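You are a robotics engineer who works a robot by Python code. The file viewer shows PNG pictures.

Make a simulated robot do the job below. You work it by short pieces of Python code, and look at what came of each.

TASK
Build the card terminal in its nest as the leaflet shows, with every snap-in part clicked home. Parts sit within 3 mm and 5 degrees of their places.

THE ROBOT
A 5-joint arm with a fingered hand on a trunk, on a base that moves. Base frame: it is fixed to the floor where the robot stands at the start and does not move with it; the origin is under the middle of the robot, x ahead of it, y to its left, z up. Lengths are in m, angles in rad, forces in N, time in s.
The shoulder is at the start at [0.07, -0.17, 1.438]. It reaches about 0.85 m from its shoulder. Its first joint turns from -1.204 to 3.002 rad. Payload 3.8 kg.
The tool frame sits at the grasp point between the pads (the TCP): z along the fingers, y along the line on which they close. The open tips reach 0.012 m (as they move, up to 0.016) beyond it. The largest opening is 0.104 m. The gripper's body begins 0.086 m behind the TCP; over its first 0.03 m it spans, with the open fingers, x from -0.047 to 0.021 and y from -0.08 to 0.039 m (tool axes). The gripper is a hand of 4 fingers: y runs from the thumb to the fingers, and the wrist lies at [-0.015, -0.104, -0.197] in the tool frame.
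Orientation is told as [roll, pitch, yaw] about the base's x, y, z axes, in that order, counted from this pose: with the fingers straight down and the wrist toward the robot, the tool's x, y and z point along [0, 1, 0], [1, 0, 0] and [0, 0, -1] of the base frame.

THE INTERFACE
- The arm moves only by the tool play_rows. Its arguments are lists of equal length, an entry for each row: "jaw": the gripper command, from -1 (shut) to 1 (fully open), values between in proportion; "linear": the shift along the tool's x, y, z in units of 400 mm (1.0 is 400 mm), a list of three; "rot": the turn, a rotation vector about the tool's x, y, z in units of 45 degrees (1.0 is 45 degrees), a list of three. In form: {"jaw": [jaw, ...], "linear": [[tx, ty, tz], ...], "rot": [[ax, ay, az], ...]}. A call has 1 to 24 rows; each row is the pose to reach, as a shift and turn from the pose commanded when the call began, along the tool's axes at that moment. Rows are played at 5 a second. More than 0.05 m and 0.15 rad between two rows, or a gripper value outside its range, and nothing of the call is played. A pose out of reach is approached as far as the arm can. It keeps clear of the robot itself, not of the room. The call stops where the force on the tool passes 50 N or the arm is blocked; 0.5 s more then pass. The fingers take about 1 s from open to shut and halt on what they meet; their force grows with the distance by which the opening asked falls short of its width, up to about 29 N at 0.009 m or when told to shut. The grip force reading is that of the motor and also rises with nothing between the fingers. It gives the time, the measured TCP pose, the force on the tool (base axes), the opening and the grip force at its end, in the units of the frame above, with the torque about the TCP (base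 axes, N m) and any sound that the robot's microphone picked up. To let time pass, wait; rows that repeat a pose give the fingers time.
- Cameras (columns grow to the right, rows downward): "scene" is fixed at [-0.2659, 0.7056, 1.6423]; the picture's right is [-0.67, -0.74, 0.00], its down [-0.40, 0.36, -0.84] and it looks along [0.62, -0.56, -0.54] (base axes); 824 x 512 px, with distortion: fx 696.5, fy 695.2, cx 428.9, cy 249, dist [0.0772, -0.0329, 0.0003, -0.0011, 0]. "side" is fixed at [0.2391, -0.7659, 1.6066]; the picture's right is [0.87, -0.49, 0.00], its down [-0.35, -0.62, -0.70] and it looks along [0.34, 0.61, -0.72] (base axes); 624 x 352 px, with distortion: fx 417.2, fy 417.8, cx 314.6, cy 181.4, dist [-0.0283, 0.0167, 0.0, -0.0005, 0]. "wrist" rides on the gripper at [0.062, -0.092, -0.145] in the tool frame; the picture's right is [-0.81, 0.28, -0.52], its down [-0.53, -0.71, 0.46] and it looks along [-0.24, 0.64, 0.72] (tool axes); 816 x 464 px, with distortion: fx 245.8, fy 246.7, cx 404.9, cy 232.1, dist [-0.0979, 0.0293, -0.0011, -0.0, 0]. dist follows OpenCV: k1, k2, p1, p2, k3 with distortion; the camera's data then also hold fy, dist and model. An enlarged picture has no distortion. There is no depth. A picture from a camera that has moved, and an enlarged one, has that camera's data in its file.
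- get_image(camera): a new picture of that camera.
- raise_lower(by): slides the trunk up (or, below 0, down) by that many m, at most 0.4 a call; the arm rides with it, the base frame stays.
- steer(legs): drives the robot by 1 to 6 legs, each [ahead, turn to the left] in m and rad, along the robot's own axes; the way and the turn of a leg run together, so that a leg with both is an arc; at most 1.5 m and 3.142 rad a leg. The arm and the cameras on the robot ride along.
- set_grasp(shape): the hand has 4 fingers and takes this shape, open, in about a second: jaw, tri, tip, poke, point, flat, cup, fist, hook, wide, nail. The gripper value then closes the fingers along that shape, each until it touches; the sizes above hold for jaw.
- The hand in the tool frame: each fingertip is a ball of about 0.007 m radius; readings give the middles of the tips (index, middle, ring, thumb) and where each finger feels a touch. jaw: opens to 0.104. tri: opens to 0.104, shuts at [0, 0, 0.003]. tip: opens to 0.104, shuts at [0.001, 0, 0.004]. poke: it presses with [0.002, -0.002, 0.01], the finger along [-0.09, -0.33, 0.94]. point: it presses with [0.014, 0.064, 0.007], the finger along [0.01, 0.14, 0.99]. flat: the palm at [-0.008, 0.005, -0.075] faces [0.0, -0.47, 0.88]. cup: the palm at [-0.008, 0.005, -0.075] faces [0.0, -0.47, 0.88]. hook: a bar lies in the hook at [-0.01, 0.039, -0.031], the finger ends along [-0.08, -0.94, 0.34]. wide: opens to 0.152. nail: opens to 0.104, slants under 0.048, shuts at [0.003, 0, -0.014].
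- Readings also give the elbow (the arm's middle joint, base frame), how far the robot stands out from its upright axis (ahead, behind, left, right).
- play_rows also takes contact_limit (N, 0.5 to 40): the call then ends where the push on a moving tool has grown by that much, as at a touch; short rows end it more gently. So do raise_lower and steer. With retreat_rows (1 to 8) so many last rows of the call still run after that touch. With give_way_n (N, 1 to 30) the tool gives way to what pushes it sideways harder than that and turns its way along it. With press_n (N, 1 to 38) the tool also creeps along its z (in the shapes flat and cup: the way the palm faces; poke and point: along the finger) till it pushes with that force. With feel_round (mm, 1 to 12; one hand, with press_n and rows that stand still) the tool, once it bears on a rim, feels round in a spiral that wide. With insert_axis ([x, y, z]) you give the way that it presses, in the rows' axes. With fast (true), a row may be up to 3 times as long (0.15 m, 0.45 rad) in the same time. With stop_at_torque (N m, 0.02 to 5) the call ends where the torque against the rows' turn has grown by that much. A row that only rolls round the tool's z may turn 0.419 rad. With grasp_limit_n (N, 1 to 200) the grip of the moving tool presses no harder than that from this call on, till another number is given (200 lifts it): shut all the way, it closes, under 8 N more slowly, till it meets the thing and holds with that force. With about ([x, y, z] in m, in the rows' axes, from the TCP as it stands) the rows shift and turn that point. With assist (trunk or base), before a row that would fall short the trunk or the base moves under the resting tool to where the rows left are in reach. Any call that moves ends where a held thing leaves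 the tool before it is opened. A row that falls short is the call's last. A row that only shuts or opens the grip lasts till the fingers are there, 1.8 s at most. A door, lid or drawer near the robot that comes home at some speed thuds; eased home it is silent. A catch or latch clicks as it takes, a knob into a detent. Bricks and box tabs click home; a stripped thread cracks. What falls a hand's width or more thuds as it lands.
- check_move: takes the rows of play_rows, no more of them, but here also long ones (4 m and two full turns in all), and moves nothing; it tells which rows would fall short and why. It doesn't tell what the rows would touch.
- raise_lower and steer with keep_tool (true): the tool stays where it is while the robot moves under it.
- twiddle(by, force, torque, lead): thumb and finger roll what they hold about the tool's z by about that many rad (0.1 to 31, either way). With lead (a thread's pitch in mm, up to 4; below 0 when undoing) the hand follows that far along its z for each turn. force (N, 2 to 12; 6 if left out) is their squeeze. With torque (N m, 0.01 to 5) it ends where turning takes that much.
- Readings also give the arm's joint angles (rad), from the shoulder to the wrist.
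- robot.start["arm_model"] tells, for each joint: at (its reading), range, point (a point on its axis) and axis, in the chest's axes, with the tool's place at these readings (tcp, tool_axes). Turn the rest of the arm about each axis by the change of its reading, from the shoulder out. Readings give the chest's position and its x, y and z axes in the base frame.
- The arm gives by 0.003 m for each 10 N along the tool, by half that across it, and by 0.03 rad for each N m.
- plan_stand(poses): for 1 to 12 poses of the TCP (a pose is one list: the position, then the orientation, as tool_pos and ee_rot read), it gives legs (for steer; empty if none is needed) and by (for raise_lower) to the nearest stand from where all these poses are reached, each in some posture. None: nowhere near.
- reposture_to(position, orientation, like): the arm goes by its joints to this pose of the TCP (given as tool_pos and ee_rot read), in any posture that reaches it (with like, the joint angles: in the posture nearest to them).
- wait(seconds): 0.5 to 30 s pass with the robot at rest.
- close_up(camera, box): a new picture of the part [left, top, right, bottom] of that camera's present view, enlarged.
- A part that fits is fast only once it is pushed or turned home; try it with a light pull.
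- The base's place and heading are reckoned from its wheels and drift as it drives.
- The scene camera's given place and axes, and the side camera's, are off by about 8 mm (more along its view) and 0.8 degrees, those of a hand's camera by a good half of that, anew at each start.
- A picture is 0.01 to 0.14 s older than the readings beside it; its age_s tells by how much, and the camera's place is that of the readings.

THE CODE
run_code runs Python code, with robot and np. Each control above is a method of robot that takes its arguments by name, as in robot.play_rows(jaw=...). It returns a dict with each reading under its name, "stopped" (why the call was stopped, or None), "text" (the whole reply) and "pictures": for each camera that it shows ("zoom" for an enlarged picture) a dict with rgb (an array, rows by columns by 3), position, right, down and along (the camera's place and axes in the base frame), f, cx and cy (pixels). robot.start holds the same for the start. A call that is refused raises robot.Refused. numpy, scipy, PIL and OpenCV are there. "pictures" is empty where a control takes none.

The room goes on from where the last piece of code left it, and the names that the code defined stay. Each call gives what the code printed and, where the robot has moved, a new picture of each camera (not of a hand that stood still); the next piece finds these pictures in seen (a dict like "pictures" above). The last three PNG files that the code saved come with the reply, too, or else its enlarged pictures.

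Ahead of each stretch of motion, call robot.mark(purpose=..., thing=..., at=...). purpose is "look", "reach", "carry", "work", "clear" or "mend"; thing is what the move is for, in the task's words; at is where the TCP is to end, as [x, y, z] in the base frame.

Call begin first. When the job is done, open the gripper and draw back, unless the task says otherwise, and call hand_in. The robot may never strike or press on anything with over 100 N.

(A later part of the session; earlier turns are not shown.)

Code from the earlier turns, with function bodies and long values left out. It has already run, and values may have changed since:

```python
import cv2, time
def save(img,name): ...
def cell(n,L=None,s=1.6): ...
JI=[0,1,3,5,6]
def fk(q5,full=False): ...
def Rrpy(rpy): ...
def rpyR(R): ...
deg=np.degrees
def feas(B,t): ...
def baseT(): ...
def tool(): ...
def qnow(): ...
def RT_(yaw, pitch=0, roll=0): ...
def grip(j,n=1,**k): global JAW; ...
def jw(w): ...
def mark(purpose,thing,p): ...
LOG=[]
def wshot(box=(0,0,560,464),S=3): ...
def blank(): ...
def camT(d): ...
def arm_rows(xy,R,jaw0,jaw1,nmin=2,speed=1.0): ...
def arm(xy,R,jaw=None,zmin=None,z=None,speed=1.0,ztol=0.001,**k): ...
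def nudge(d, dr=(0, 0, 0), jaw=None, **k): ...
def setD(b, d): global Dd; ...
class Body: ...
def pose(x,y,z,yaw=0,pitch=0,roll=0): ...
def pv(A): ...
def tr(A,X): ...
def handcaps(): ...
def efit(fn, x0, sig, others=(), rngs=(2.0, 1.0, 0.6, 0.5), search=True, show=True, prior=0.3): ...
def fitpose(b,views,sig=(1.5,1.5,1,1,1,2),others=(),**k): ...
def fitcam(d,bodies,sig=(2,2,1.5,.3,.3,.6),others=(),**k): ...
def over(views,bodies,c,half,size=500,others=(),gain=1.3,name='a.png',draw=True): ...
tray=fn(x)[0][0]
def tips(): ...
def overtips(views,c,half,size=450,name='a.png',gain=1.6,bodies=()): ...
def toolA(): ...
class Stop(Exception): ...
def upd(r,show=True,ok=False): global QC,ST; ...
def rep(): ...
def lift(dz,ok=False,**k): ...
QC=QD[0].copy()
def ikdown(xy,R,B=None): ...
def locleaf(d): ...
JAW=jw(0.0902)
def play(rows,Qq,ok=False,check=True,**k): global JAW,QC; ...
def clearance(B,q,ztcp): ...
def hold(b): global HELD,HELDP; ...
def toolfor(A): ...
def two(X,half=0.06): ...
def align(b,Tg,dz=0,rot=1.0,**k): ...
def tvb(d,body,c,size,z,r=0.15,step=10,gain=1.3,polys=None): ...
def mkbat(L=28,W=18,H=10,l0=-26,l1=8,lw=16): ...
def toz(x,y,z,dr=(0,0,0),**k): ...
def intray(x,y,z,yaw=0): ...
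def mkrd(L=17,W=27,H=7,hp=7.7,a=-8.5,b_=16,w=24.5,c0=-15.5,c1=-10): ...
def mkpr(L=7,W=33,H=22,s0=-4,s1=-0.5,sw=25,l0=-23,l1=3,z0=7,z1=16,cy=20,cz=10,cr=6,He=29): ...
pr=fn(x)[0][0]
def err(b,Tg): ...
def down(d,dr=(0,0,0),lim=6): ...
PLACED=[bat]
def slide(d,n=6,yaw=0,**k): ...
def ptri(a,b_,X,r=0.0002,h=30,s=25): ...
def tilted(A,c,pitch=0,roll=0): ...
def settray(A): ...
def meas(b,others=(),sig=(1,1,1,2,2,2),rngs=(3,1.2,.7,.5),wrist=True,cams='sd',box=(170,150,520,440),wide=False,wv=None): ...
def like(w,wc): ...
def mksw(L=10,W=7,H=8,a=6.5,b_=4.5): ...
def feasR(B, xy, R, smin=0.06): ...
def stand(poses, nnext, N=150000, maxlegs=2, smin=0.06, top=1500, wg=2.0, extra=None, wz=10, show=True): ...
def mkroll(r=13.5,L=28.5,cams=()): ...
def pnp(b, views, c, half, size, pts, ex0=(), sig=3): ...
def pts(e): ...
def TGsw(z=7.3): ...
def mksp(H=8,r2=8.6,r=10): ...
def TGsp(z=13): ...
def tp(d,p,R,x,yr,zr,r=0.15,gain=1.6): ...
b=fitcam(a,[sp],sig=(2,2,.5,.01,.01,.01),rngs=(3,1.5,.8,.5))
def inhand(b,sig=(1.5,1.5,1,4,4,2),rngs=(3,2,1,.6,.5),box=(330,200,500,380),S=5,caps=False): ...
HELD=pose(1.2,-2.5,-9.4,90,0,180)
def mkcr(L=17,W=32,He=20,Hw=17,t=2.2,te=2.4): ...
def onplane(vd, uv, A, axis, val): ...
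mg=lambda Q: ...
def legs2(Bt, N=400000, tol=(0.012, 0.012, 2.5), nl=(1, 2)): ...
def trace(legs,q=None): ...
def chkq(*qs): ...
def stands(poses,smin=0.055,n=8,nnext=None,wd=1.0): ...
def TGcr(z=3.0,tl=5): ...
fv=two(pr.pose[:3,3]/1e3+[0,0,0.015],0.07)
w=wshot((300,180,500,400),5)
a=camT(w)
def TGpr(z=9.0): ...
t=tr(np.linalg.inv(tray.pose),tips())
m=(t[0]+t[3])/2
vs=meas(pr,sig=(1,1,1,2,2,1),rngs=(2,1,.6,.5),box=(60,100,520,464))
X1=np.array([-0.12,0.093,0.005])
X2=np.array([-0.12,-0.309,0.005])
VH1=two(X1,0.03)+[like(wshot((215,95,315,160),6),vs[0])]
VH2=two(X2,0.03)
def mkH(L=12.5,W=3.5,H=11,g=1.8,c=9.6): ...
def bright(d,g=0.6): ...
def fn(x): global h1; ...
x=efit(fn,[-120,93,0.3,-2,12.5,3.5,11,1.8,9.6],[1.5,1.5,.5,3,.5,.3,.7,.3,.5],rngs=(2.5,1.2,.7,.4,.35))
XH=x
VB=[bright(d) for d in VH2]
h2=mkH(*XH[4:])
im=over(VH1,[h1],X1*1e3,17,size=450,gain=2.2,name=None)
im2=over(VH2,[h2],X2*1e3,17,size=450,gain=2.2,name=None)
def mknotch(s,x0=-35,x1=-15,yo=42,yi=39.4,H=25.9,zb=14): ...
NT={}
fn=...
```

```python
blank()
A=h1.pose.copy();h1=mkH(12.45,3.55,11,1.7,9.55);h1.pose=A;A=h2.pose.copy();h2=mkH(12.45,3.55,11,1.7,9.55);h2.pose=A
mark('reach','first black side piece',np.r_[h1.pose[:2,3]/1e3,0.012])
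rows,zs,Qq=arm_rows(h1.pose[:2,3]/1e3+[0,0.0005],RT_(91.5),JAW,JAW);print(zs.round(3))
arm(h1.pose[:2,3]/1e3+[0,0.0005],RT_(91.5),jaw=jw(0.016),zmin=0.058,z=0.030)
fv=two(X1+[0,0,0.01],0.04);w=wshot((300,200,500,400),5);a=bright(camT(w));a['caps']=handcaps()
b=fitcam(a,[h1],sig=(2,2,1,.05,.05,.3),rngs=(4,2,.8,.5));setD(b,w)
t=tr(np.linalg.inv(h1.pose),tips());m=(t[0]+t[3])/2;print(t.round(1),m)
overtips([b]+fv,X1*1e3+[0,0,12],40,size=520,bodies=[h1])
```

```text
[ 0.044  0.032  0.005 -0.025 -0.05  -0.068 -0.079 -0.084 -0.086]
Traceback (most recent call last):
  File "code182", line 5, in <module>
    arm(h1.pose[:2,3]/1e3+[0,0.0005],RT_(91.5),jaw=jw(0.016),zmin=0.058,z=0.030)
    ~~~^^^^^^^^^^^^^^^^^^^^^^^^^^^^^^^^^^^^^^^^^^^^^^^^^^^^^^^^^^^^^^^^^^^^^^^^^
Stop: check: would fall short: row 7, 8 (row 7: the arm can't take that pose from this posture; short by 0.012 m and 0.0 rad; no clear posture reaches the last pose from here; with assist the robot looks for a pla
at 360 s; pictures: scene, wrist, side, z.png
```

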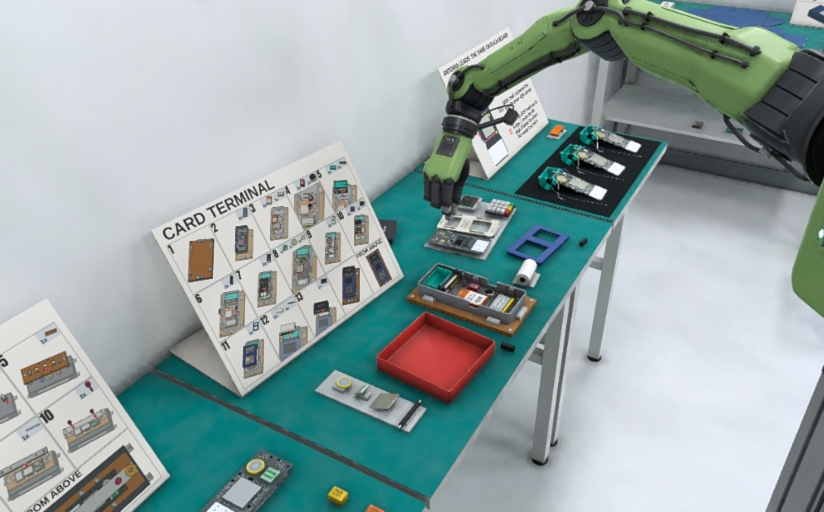

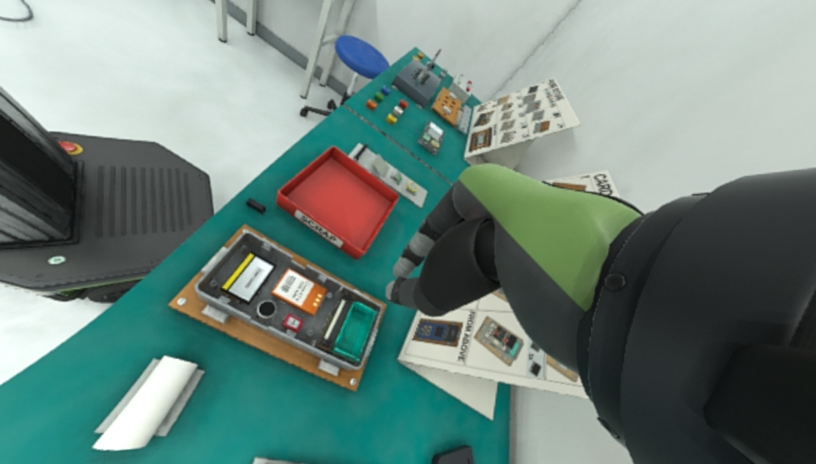

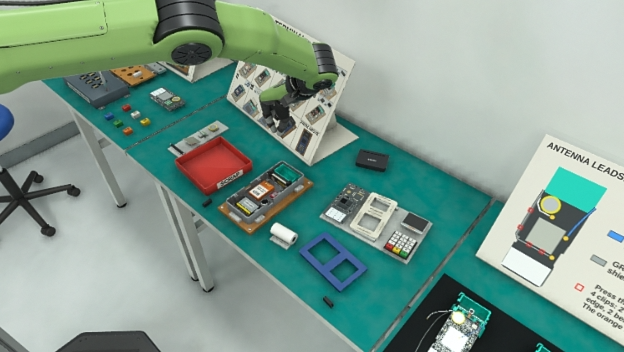

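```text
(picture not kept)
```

```python
blank()
rows,zs,Qq=arm_rows(h1.pose[:2,3]/1e3+[0,0.0005],RT_(91.5),JAW,JAW);print(Qq.round(2));print(robot.check_move(**rows)['text'][:700])
B=baseT()[None];print(B,feas(B,(-0.1175,0.092,91.5)),feas(B,(-0.025,0.041,90)))
Qs=np.array([np.array(s['joint angles'])[JI] for s in LOG]);print(Qs.min(0),Qs.max(0))
for R_,nm in((RT_(91.5,8),'p+8'),(RT_(91.5,-8),'p-8'),(RT_(91.5,0,8),'r+8'),(RT_(91.5,0,-8),'r-8')):
    try:
        rows,zs,Qq=arm_rows(h1.pose[:2,3]/1e3,R_,JAW,JAW);print(nm,Qq[-1].round(2),robot.check_move(**rows)['text'][:60])
    except Exception as e: print(nm,e)
```

```text
[[-0.98  1.79  0.94  1.11  1.13]
 [-0.99  1.78  0.98  1.07  1.12]
 [-1.    1.75  1.08  0.96  1.09]
 [-1.02  1.73  1.22  0.83  1.05]
 [-1.03  1.7   1.35  0.69  1.01]
 [-1.04  1.68  1.48  0.56  0.98]
 [-1.06  1.66  1.59  0.45  0.96]
 [-1.06  1.65  1.67  0.37  0.94]
 [-1.06  1.64  1.69  0.34  0.93]]
would fall short: row 5, 6, 7, 8 (row 5: the arm can't take that pose from this posture; short by 0.01 m and 0.0 rad; no clear posture reaches the last pose from here; with assist the robot looks for a place from which the rows are in reach)
fingertips at the last pose, as now bent (base frame): [[0.336, -0.011, 0.874], [0.349, -0.018, 0.925], [0.365, -0.015, 0.933], [0.344, -0.027, 0.875]]
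[[-0.6176  0.1801  0.7669]] (array([ True]), array([0.5786])) (array([ True]), array([0.8025]))
[-1.094  0.323  0.937 -1.937  0.62 ] [0.6   2.203 2.295 1.206 2.248]
p+8 [-1.09  1.72  1.62  0.51  1.08] would fall short: row 6, 7, 8 (row 6: the arm can't take tha
p-8 [-1.03  1.54  1.76  0.19  0.77] would fall short: row 5, 6, 7, 8 (row 5: the arm can't take 
r+8 [-1.13  1.78  1.75  0.2   1.03] would fall short: row 5, 6, 7, 8 (row 5: the arm can't take 
r-8 [-1.    1.53  1.63  0.5   0.86] would fall short: row 6, 7, 8 (row 6: the arm can't take tha
at 360 s; pictures: scene, wrist, side, z.png
```

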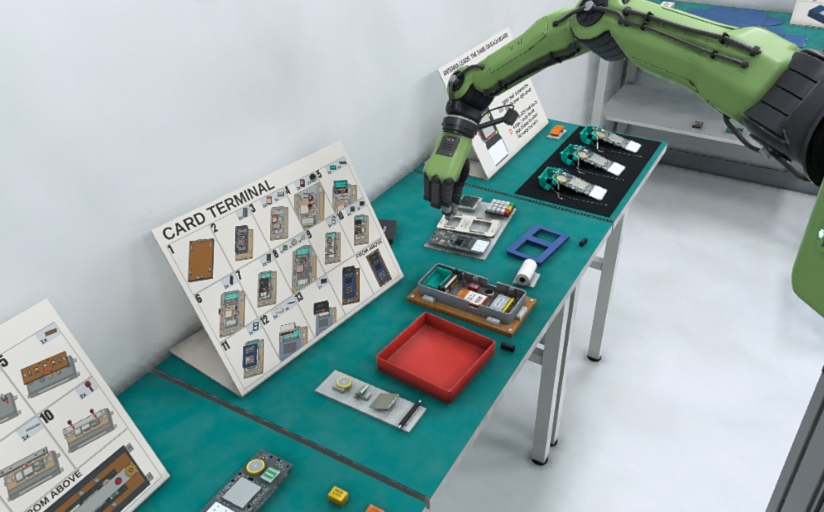

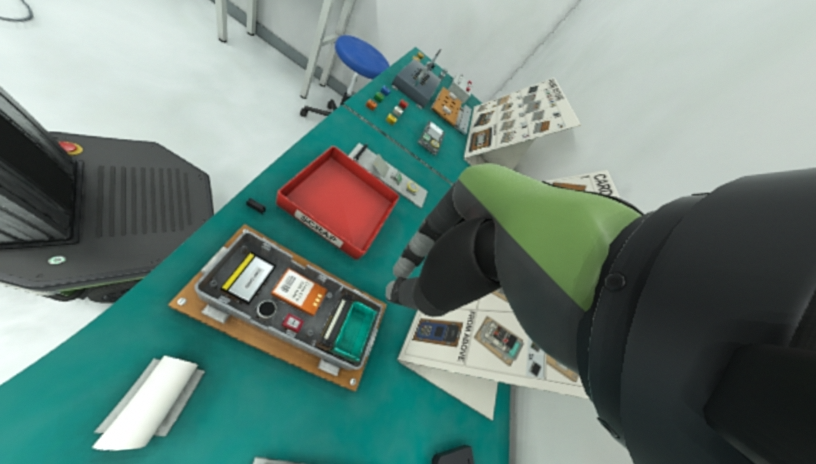

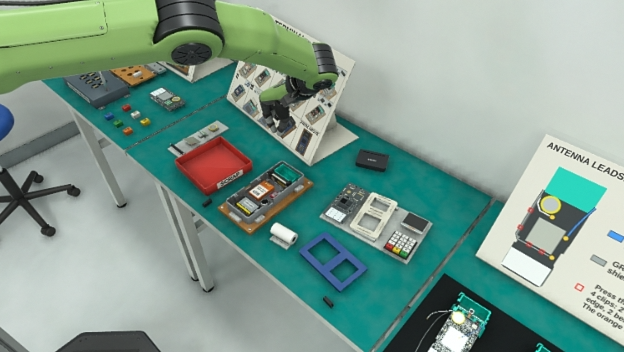

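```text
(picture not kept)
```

```python
blank()
print('QC',QC,'qnow',qnow(),ST['joint angles'])
cp=np.array(ST['chest position']);CA=np.array(ST['chest axes']);pB=np.array(ST['tool_pos']);RB=Rrpy(ST['ee_rot'])
print('measured in chest',CA@(pB-cp),'fk',fk(QC)[0],'rot diff',deg(cv2.Rodrigues((CA@RB)@fk(QC)[1].T)[0].ravel()))
for s in LOG[-14:]:
    cp=np.array(s['chest position']);CA=np.array(s['chest axes']);q=np.array(s['joint angles'])[JI]
    print(round(s['time'],1),q,((CA@(np.array(s['tool_pos'])-cp)-fk(q)[0])*1e3).round(1),deg(cv2.Rodrigues((CA@Rrpy(s['ee_rot']))@fk(q)[1].T)[0].ravel()).round(2))
rows,zs,Qq=arm_rows(h1.pose[:2,3]/1e3+[0,0.0005],RT_(91.5),JAW,JAW)
L_=np.array(rows['linear']);f=np.linalg.norm(L_[:,:2],axis=1);f/=f[-1]
for dz in(-20,-10,-5,0,5,10,20):
    r2=dict(rows);L2=L_.copy();L2[:,2]+=f*dz/400;r2['linear']=L2.tolist();print(dz,robot.check_move(**r2)['text'][:150].split('\n')[0])
```

```text
QC [-0.981  1.789  0.937  1.112  1.131] qnow [-0.983  1.785  0.944  1.101  1.126] [-0.983, 1.785, 0.0, 0.944, 0.0, 1.101, 1.126]
measured in chest [ 0.3568 -0.5994 -0.3343] fk [ 0.3594 -0.5985 -0.3317] rot diff [-0.1803 -0.0315 -0.1093]
340.4 [-0.808  2.203  1.381  0.433  1.95 ] [-0.1  0.3 -1.1] [-0.06 -0.05  0.02]
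342.5 [-0.808  2.199  1.381  0.431  1.946] [ 0.6  0.1 -0. ] [ 0.06 -0.02  0.06]
345.5 [-0.983  1.778  0.958  1.079  1.126] [-0.1 -0.2 -0.7] [-0.04  0.02 -0.08]
346.3 [-0.983  1.778  0.956  1.08   1.126] [-0.5  0.8 -0.6] [ 0.02  0.03 -0.05]
348.4 [-0.983  1.777  0.955  1.084  1.126] [ 0.   0.3 -0.5] [ 0.08 -0.09  0.03]
349.0 [-0.983  1.784  0.949  1.094  1.124] [ 0.   0.6 -0.7] [ 0.05  0.03 -0.07]
349.6 [-0.984  1.782  0.956  1.086  1.122] [-0.3  0.  -0.9] [-0.04 -0.25  0.02]
350.3 [-0.984  1.782  0.949  1.093  1.122] [-0.5  0.8 -0.8] [0.08 0.04 0.03]
351.1 [-0.981  1.784  0.946  1.1    1.124] [-0.  -0.7 -1.6] [-0.06  0.07 -0.1 ]
352.1 [-0.983  1.784  0.946  1.098  1.124] [ 0.5 -0.3 -1.1] [ 0.    0.02 -0.04]
353.0 [-0.981  1.784  0.941  1.107  1.126] [0.7 0.2 0.8] [-0.01  0.12  0.04]
355.9 [-0.981  1.784  0.941  1.107  1.126] [0.7 0.1 0.8] [0.01 0.12 0.04]
357.7 [-0.981  1.789  0.937  1.112  1.131] [ 1.  -0.7 -1.1] [-0.06  0.08  0.01]
359.9 [-0.983  1.785  0.944  1.101  1.126] [-1.3 -1.2  0.4] [-0.    0.03 -0.02]
-20 would fall short: row 4, 5, 6, 7, 8 (row 4: the arm can't take that pose from this posture; short by 0.041 m and 0.0 rad; no clear posture reaches the
-10 would fall short: row 6, 7, 8 (row 6: the arm can't take that pose from this posture; short by 0.032 m and 0.0 rad; no clear posture reaches the last 
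-5 every row is in reach
0 would fall short: row 5, 6, 7, 8 (row 5: the arm can't take that pose from this posture; short by 0.01 m and 0.0 rad; no clear posture reaches the las
5 would fall short: row 4, 5, 6, 7, 8 (row 4: the arm can't take that pose from this posture; short by 0.022 m and 0.0 rad; no clear posture reaches the
10 would fall short: row 3, 4, 5, 6, 7, 8 (row 3: the arm can't take that pose from this posture; short by 0.012 m and 0.0 rad; no clear posture reaches 
20 would fall short: row 3, 4, 5, 6, 7, 8 (row 3: the arm can't take that pose from this posture; short by 0.034 m and 0.0 rad; no clear posture reaches
at 360 s; pictures: scene, wrist, side, z.png
```

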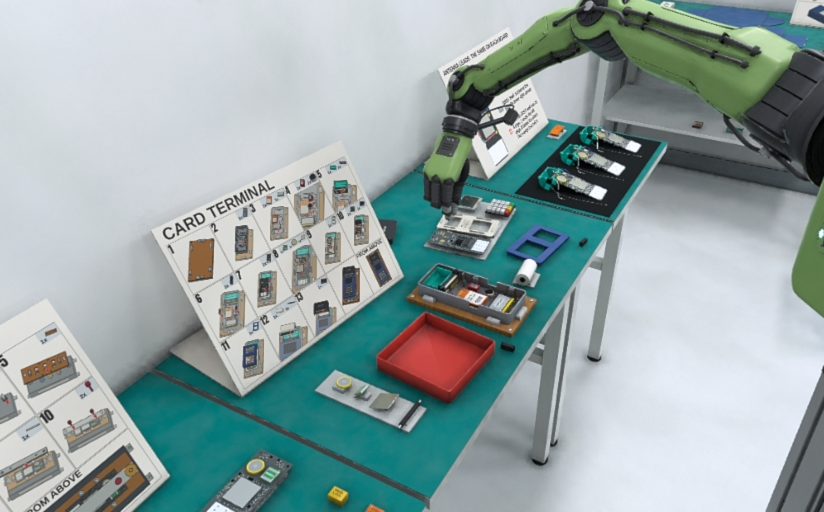

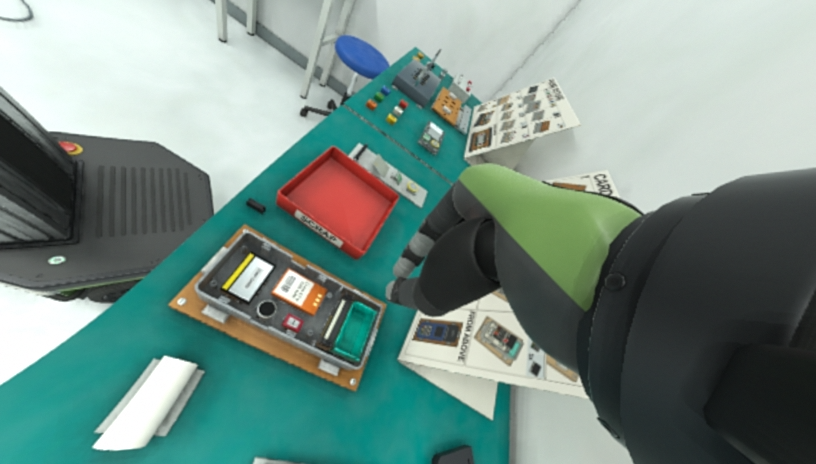

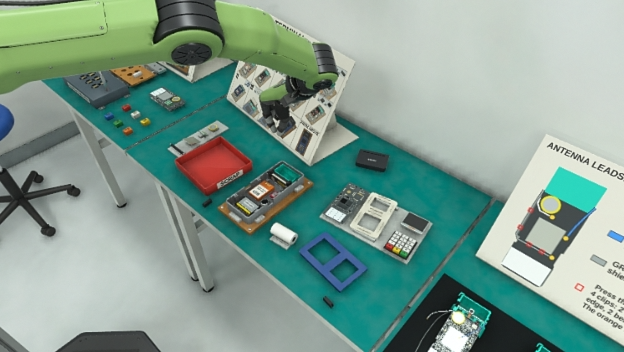

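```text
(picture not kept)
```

```python
blank()
src='''
def play(rows,Qq,ok=False,check=True,**k):
    global QC,JAW
    if check and np.abs(Qq[-1]-Qq[0]).max()>0.08:
        L_=np.array(rows['linear']);f=np.linalg.norm(Qq[1:]-Qq[0],axis=1);f/=f.max();up_=fk(Qq[0])[1][2]
        for dz in(0,3,-3,6,-6):
            r2=dict(rows);r2['linear']=(L_+f[:,None]*up_*dz/400).tolist();t=robot.check_move(**r2)['text']
            if t.startswith('every'): break
        else: raise Stop('check: '+t[:200])
        if dz: print('rows shifted in z by',dz)
        rows=r2
    r=upd(robot.play_rows(**rows,**k),False,ok);JAW=rows['jaw'][-1]
    if r['stopped'] is None:
        dq=qnow()-Qq[-1];m=np.abs(dq).max();free=np.linalg.norm(ST['ft_force'])<2.5
        QC=Qq[-1]+dq*(0 if not free else 0.3 if m<0.005 else 0.8 if m<0.02 else 1)
        if m>0.015: print('dq',dq)
        if m>0.06 or 'out of reach' in r['text']: rep();QC=qnow();raise Stop('arm not where planned')
    return r
_arm0=arm
def arm(xy,R,*a,**k):
    global QC
    if np.abs(qnow()-QC).max()>0.005: QC=qnow()
    return _arm0(xy,R,*a,**k)
'''
open('lib22.py','w').write(src);exec(src)
arm(h1.pose[:2,3]/1e3+[0,0.0005],RT_(91.5),jaw=jw(0.016),zmin=0.056,z=0.030)
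fv=two(X1+[0,0,0.01],0.04);w=wshot((300,200,500,400),5);a=bright(camT(w));a['caps']=handcaps()
b=fitcam(a,[h1],sig=(2,2,1,.05,.05,.3),rngs=(4,2,.8,.5));setD(b,w)
t=tr(np.linalg.inv(h1.pose),tips());m=(t[0]+t[3])/2;print(t.round(1),m)
overtips([b]+fv,X1*1e3+[0,0,12],40,size=520,bodies=[h1])
```

```text
t=363.1 tcp [-115.   94.   31.] rpy [-0.11  0.11 91.61] F [-0.3, 0.5, 0.8] w 0.0125 gf 0.3  
fit [((67, 66), 'inl 64', '0.04')] sd [0.38 0.73 1.35 0.09 0.09 0.44]
cam moved [-0.9  -1.26  0.19 -0.    0.    0.04]
tcp moved by [-0.9  -1.26  0.19] turn [-0.    0.    0.04]
[[  0.7  14.8  26.1]
 [ 10.8  -3.2  77.9]
 [ 26.4  -6.5  85.4]
 [  2.  -15.6  28.1]] [ 1.371  -0.3865 27.0867]
at 363 s; pictures: scene, wrist, side, z.png, a.png
```

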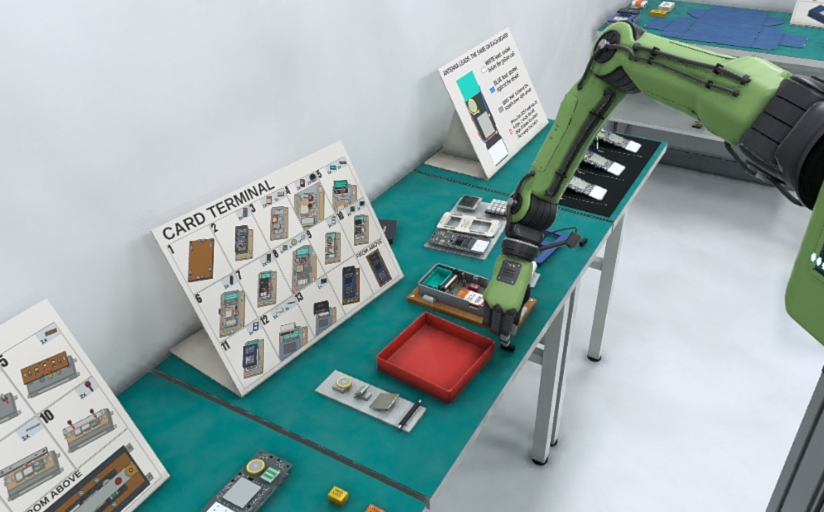

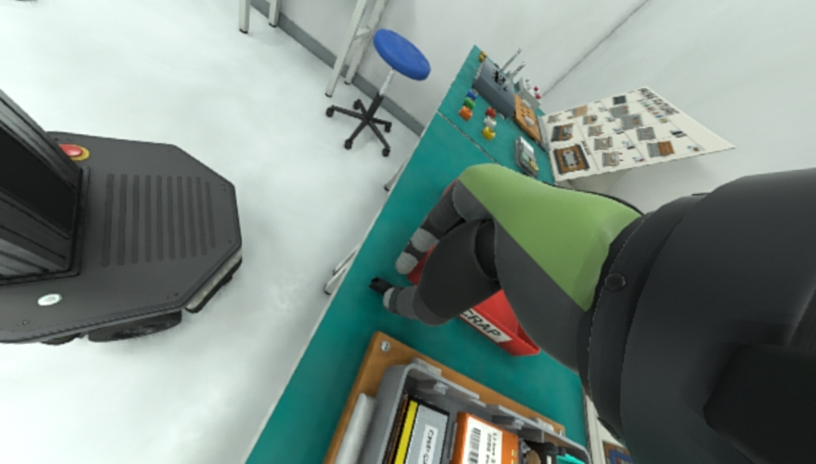

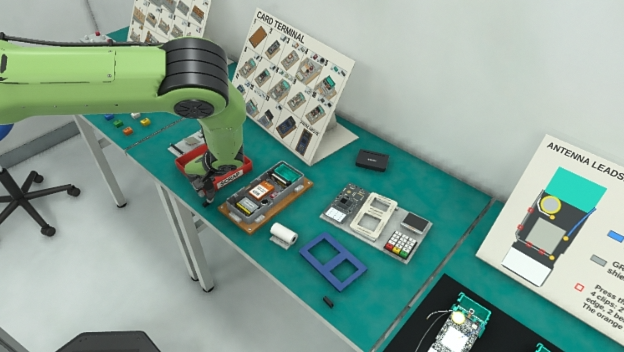

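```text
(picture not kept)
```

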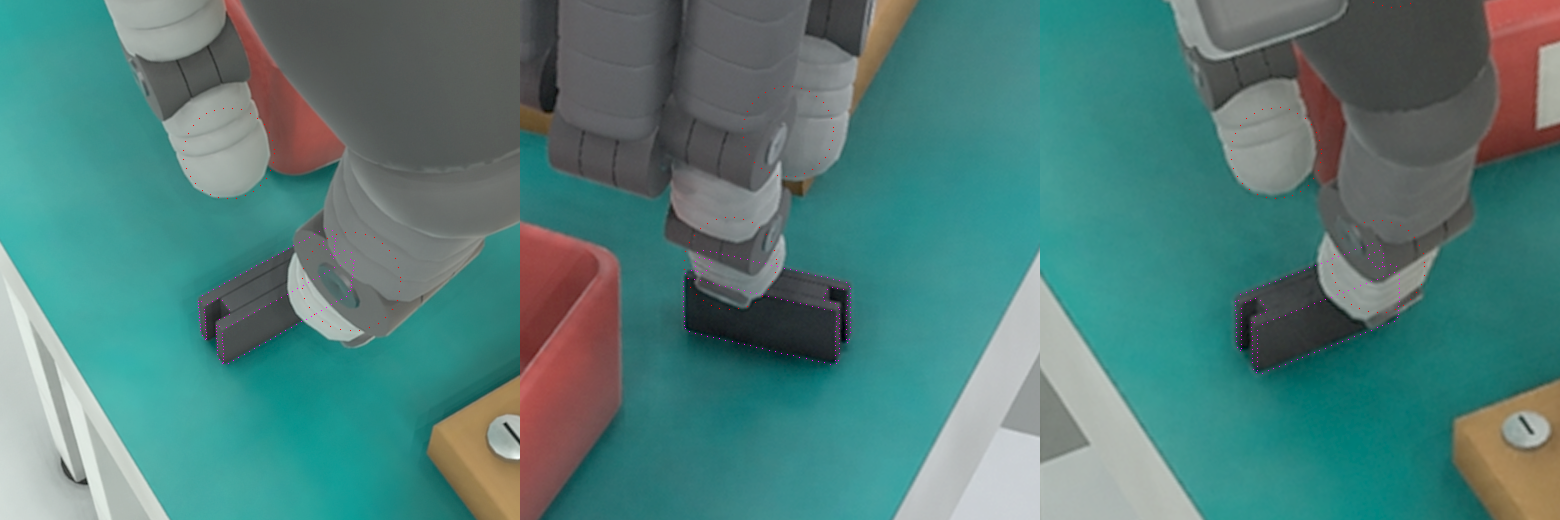

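```python
blank()
down([-0.9,0.3,-22],lim=2)
if tool()[0][2]>0.0145: raise Exception('early contact')
grip(-1,1,grasp_limit_n=5);hold(h1)
mark('carry','first black side piece',np.array([-0.0244,0.041,0.036]))
lift(0.012)
h1.pose=toolA()@HELD
fv=[bright(d) for d in two(h1.pose[:3,3]/1e3,0.03)];w=wshot((330,220,480,380),6);a=bright(camT(w));a['caps']=handcaps()
fitpose(h1,fv+[a],sig=(1.5,1.5,1.5,5,5,5),rngs=(4,2,1,.6,.4),prior=0.05);hold(h1);print(pv(HELD));print(tr(np.linalg.inv(h1.pose),tips()).round(1))
over([a]+fv,[h1],h1.pose[:3,3]+[0,0,6],22,size=520,gain=2)
```

```text
t=365.8 tcp [-117.6   91.2   11.4] rpy [-0.11  0.11 91.65] F [0.4, -1.3, 2.0] w 0.0143 gf 0.1 the force on the tool changed by as much as was asked; the commanded pose is now the measured one 
t=367.1 tcp [-117.7   91.4   11.6] rpy [-0.11  0.   91.65] F [0.6, -0.1, 3.6] w 0.0 gf 4.9  {'mean force': [-0.25, 0.52, 2.77]}
t=367.9 tcp [-118.4   92.2   22.4] rpy [-0.11  0.   91.65] F [0.9, -0.1, -0.1] w 0.0006 gf 5.1  
fit [((49, 25), 'inl 16', '0.16'), ((50, 31), 'inl 4', '0.51'), ((51, 50), 'inl 48', '0.04')] sd [0.17 0.32 0.24 1.42 1.25 1.23]
H [-118.61   90.45   12.5     4.32   -0.32   -6.55]
[  0.3   -1.69   9.86 177.34   0.21 173.45]
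[[  0.2   9.2   5.8]
 [  9.8  -9.3  65.8]
 [ 24.9 -13.   72.8]
 [ -0.   -8.6   6.2]]
at 368 s; pictures: scene, wrist, side, z.png, a.png
```

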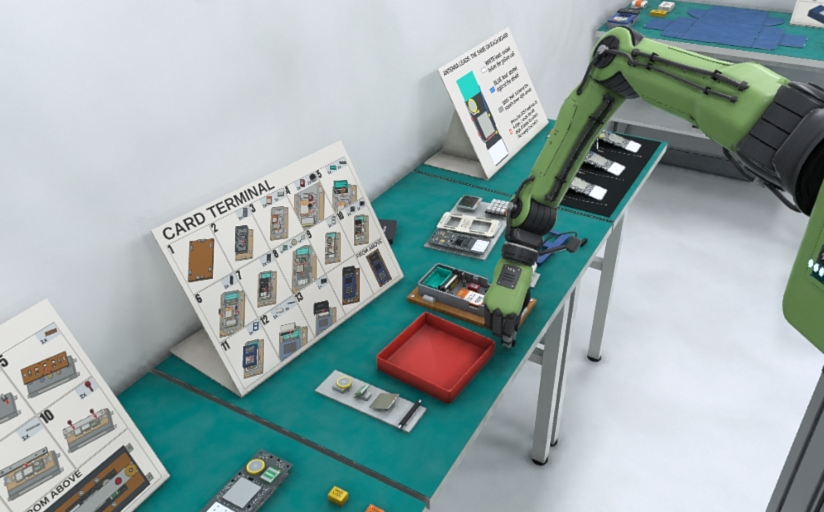

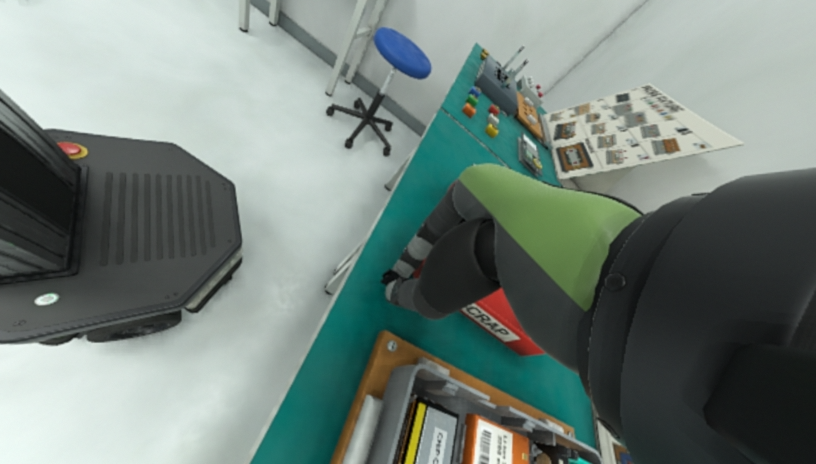

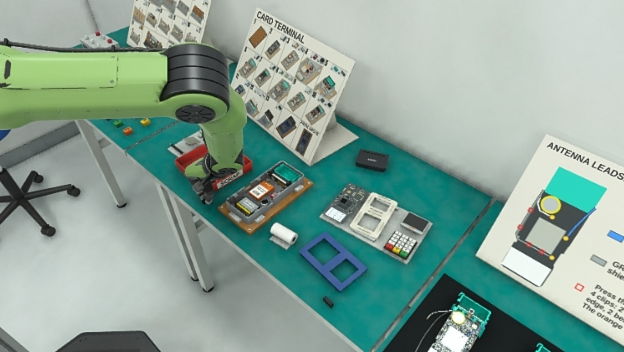

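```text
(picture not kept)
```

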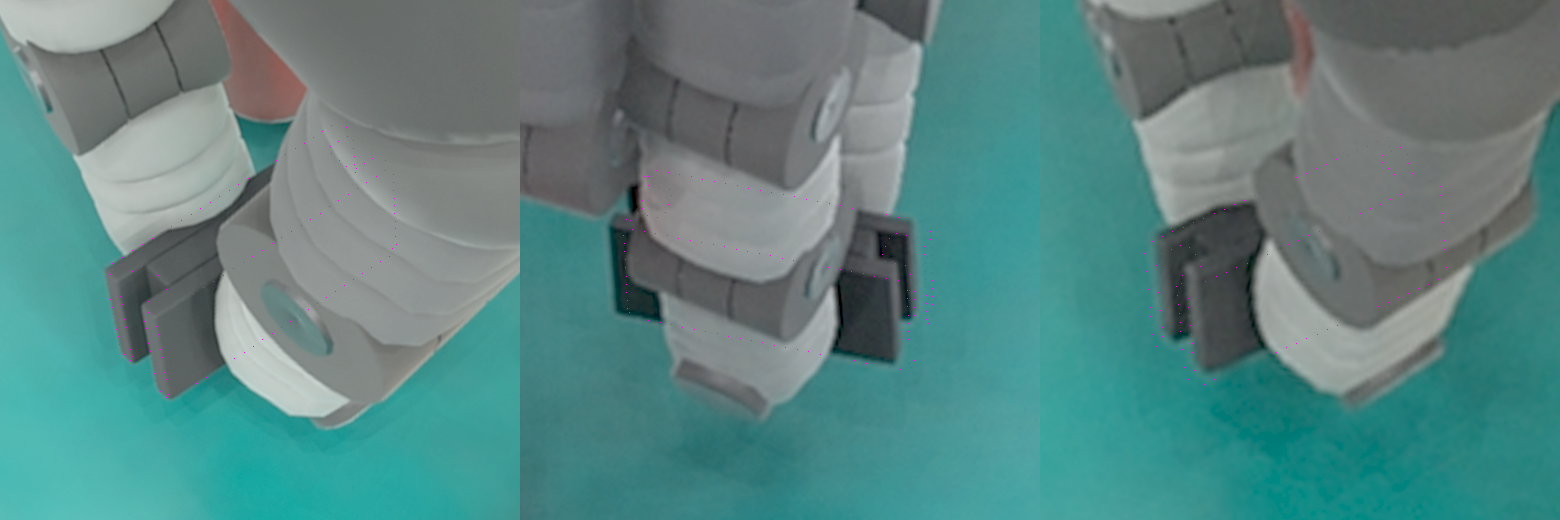

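```python
blank()
def TGh(s,z=14.0): return intray(-25,s*40.7,z,0)
p,R=toolfor(TGh(1,32));print(p,deg(rpyR(R)))
rows,zs,Qq=arm_rows(p[:2],R,JAW,JAW);print(zs.round(3))
arm(p[:2],R,zmin=0.053,z=p[2])
src='''
def measH(h,s,sig=(1.5,1.5,1.5,3,3,3),rngs=(3,1.5,.8,.5,.35),box=(60,100,520,464),wide=False):
    vs=meas(None,others=[h],box=box,wide=wide);h.pose=toolA()@HELD if HOLDING else h.pose
    hv=[bright(like(wshot((335,225,465,360),6),vs[0]))]+[bright(d) for d in vs[1:]];hv[0]['caps']=handcaps()
    fitpose(h,hv,sig=sig,rngs=rngs,others=[tray]+PLACED,prior=0.05)
    if HOLDING: hold(h)
    print('err',err(h,TGh(s,26)));over(hv,[h,mknotch(s)],h.pose[:3,3]+[0,0,1],22,size=520,gain=2);return hv
'''
open('lib23.py','w').write(src);exec(src);HOLDING=True
hv=measH(h1,1,sig=(2,2,2,4,4,4),rngs=(5,2.5,1.2,.6,.4))
```

```text
[-0.0239  0.0417  0.052 ] [ 0.5805 -6.4893 87.3791]
[0.022 0.026 0.039 0.059 0.071]
t=371.3 tcp [-25.2  42.5  54. ] rpy [ 0.52 -6.25 87.36] F [-0.7, -0.7, -0.6] w 0.0006 gf 5.1  
tray [ 0.66  0.48 10.    0.07  0.07 -0.03]
fit [((684, 676), 'inl 653', '0.03')] sd [0.04 0.04 0.08 0.06 0.04 0.02]
cam moved [-0.03  1.95  0.    0.15  0.2  -0.14]
tcp moved by [-0.03  1.95  0.  ] turn [ 0.15  0.2  -0.14]
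fit [((47, 45), 'inl 44', '0.02'), ((49, 42), 'inl 29', '0.14'), ((47, 39), 'inl 33', '0.09')] sd [0.13 0.31 0.23 1.16 1.17 1.17]
H [-24.32  42.35  42.56   0.07  -0.04  -0.33]
err [ 0.04  1.19  6.56 -0.29 -0.12 -0.01]
at 371 s; pictures: scene, wrist, side, z.png, a.png
```

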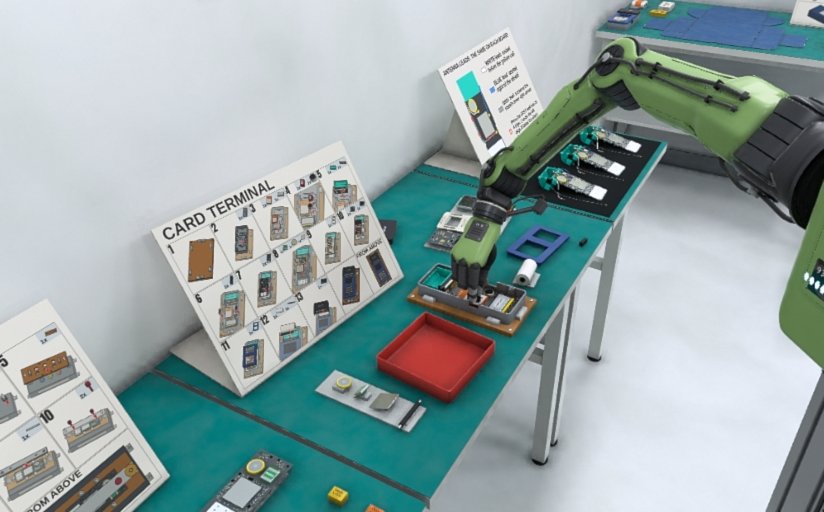

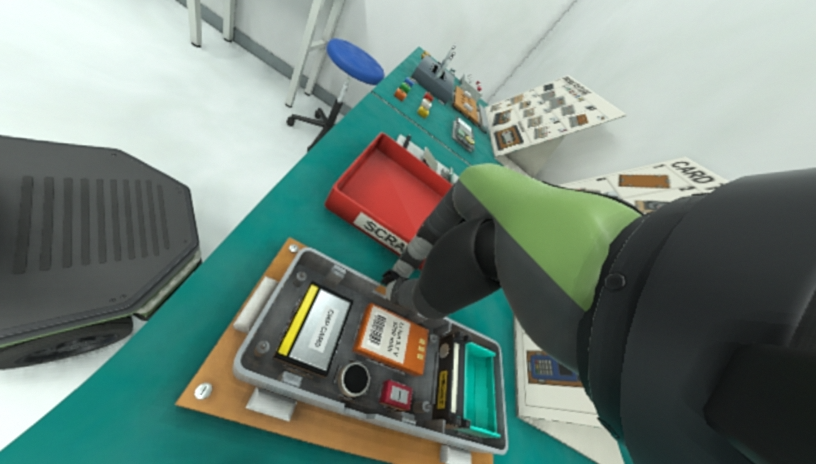

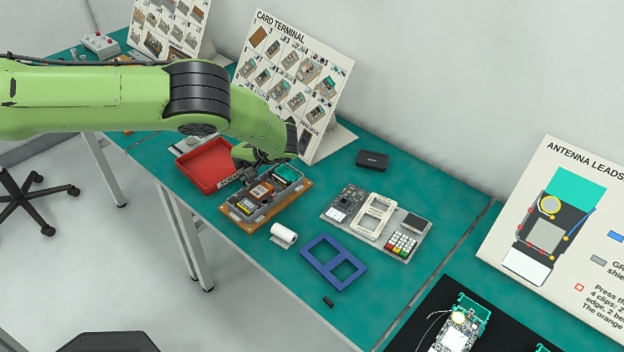

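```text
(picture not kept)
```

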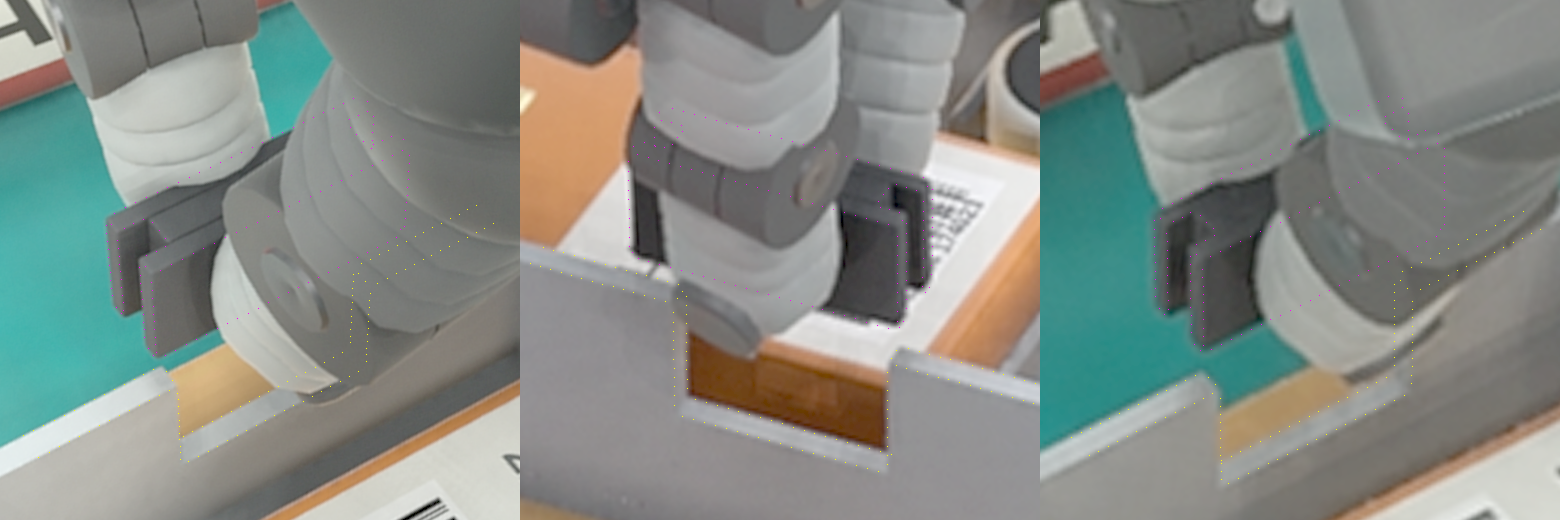

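```python
blank()
nudge([0,-1.2,-4.5])
hv=measH(h1,1,sig=(1.2,1.2,1.5,2,2,2))
```

```text
t=372.4 tcp [-23.8  43.1  47.5] rpy [ 0.63 -6.36 87.22] F [-1.1, -0.9, 0.5] w 0.0006 gf 5.2  
tray [ 0.66  0.48 10.    0.07  0.07 -0.03]
fit [((682, 674), 'inl 656', '0.04')] sd [0.04 0.03 0.08 0.06 0.04 0.02]
cam moved [ 0.38 -2.2  -0.64  0.08  0.14  0.07]
tcp moved by [ 0.38 -2.2  -0.64] turn [0.08 0.14 0.07]
fit [((51, 51), 'inl 50', '0.03'), ((49, 40), 'inl 34', '0.14'), ((49, 44), 'inl 34', '0.08')] sd [0.13 0.27 0.21 1.1  1.07 0.99]
H [-23.89  41.33  36.92  -0.22  -0.09  -0.49]
err [ 0.47  0.17  0.92 -0.45 -0.16 -0.29]
at 372 s; pictures: scene, wrist, side, z.png, a.png
```

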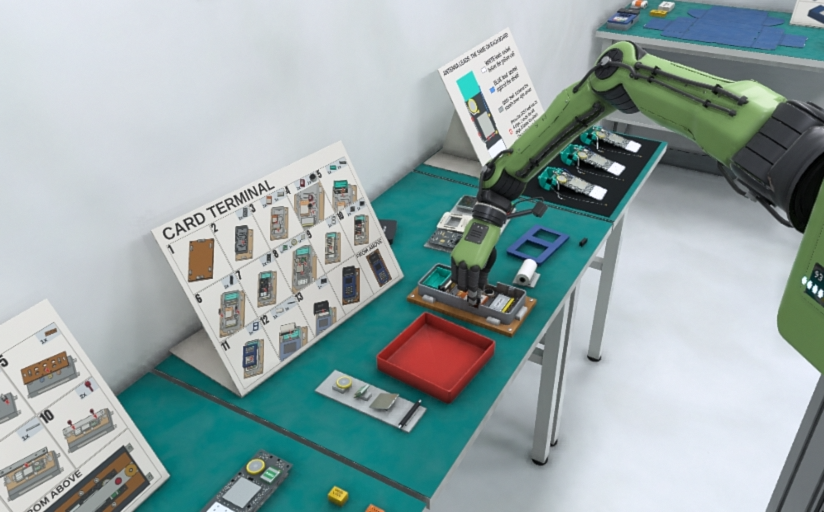

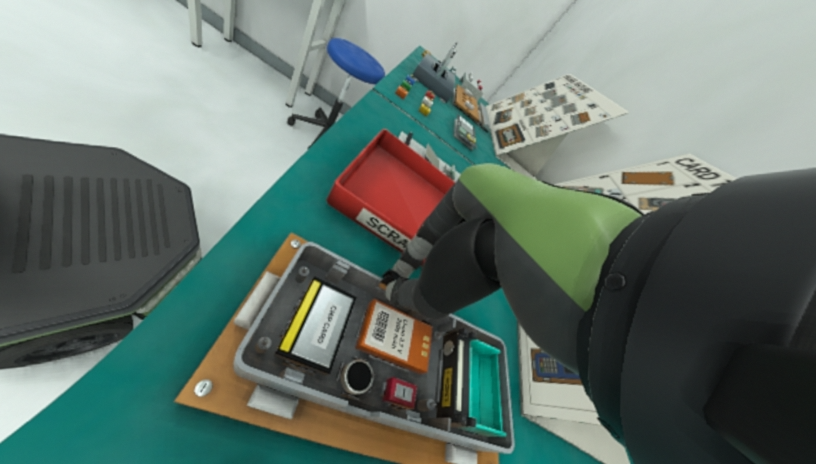

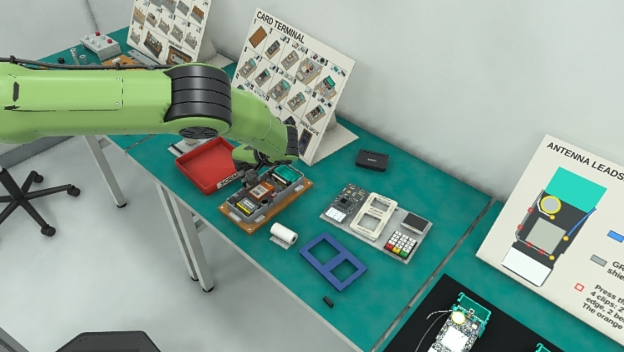

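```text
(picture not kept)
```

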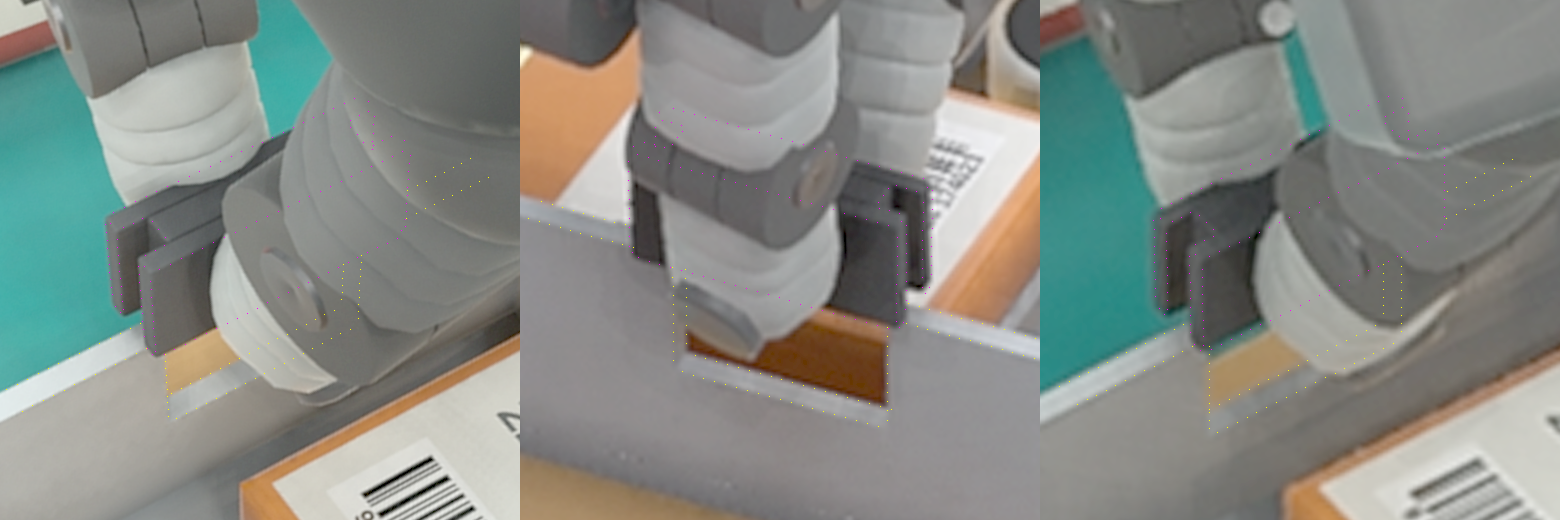

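```python
blank()
lift(-0.0095,ok=True,contact_limit=2)
hv=measH(h1,1,sig=(1.2,1.2,2.5,2,5,2),rngs=(4,2,1,.5,.35))
```

```text
t=373.4 tcp [-23.9  40.5  37.9] rpy [ 0.52 -6.25 87.29] F [-0.2, -0.7, 0.2] w 0.0007 gf 5.3  
tray [ 0.67  0.44  9.99  0.04  0.07 -0.04]
fit [((662, 652), 'inl 623', '0.05')] sd [0.04 0.03 0.08 0.06 0.04 0.02]
cam moved [0.34 0.43 0.65 0.17 0.12 0.07]
tcp moved by [0.34 0.43 0.65] turn [0.17 0.12 0.07]
fit [((43, 41), 'inl 40', '0.03'), ((41, 35), 'inl 28', '0.08'), ((44, 35), 'inl 27', '0.07')] sd [0.16 0.34 0.24 1.11 1.24 1.38]
H [-23.86  40.99  28.54   0.14  -0.21  -0.47]
err [ 0.47 -0.15 -7.45 -0.43 -0.28  0.1 ]
at 373 s; pictures: scene, wrist, side, z.png, a.png
```

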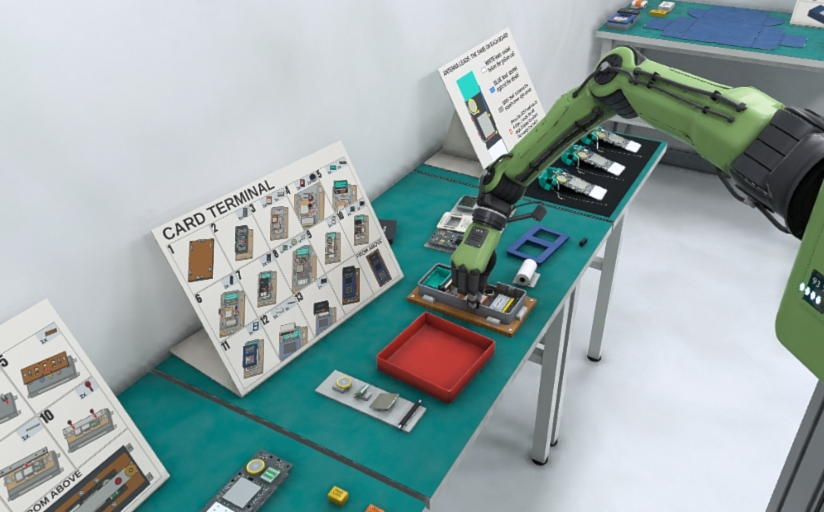

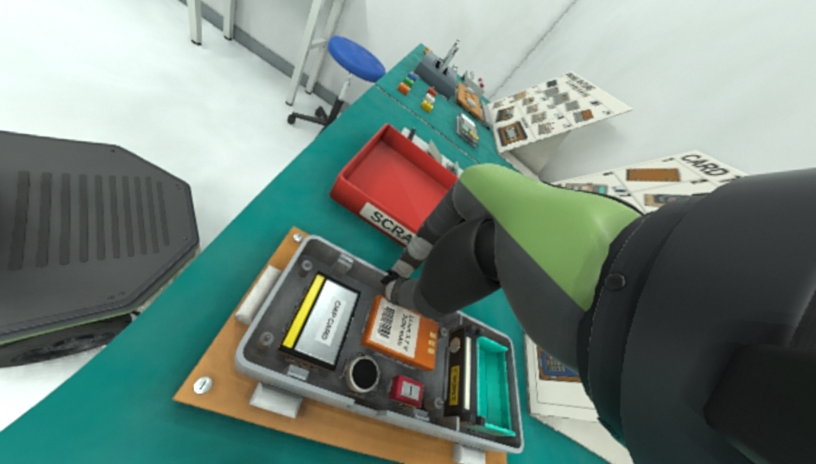

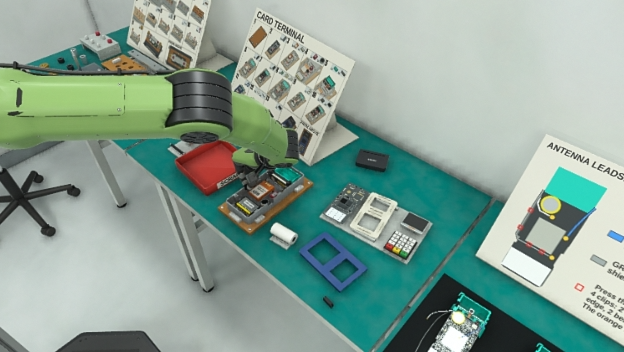

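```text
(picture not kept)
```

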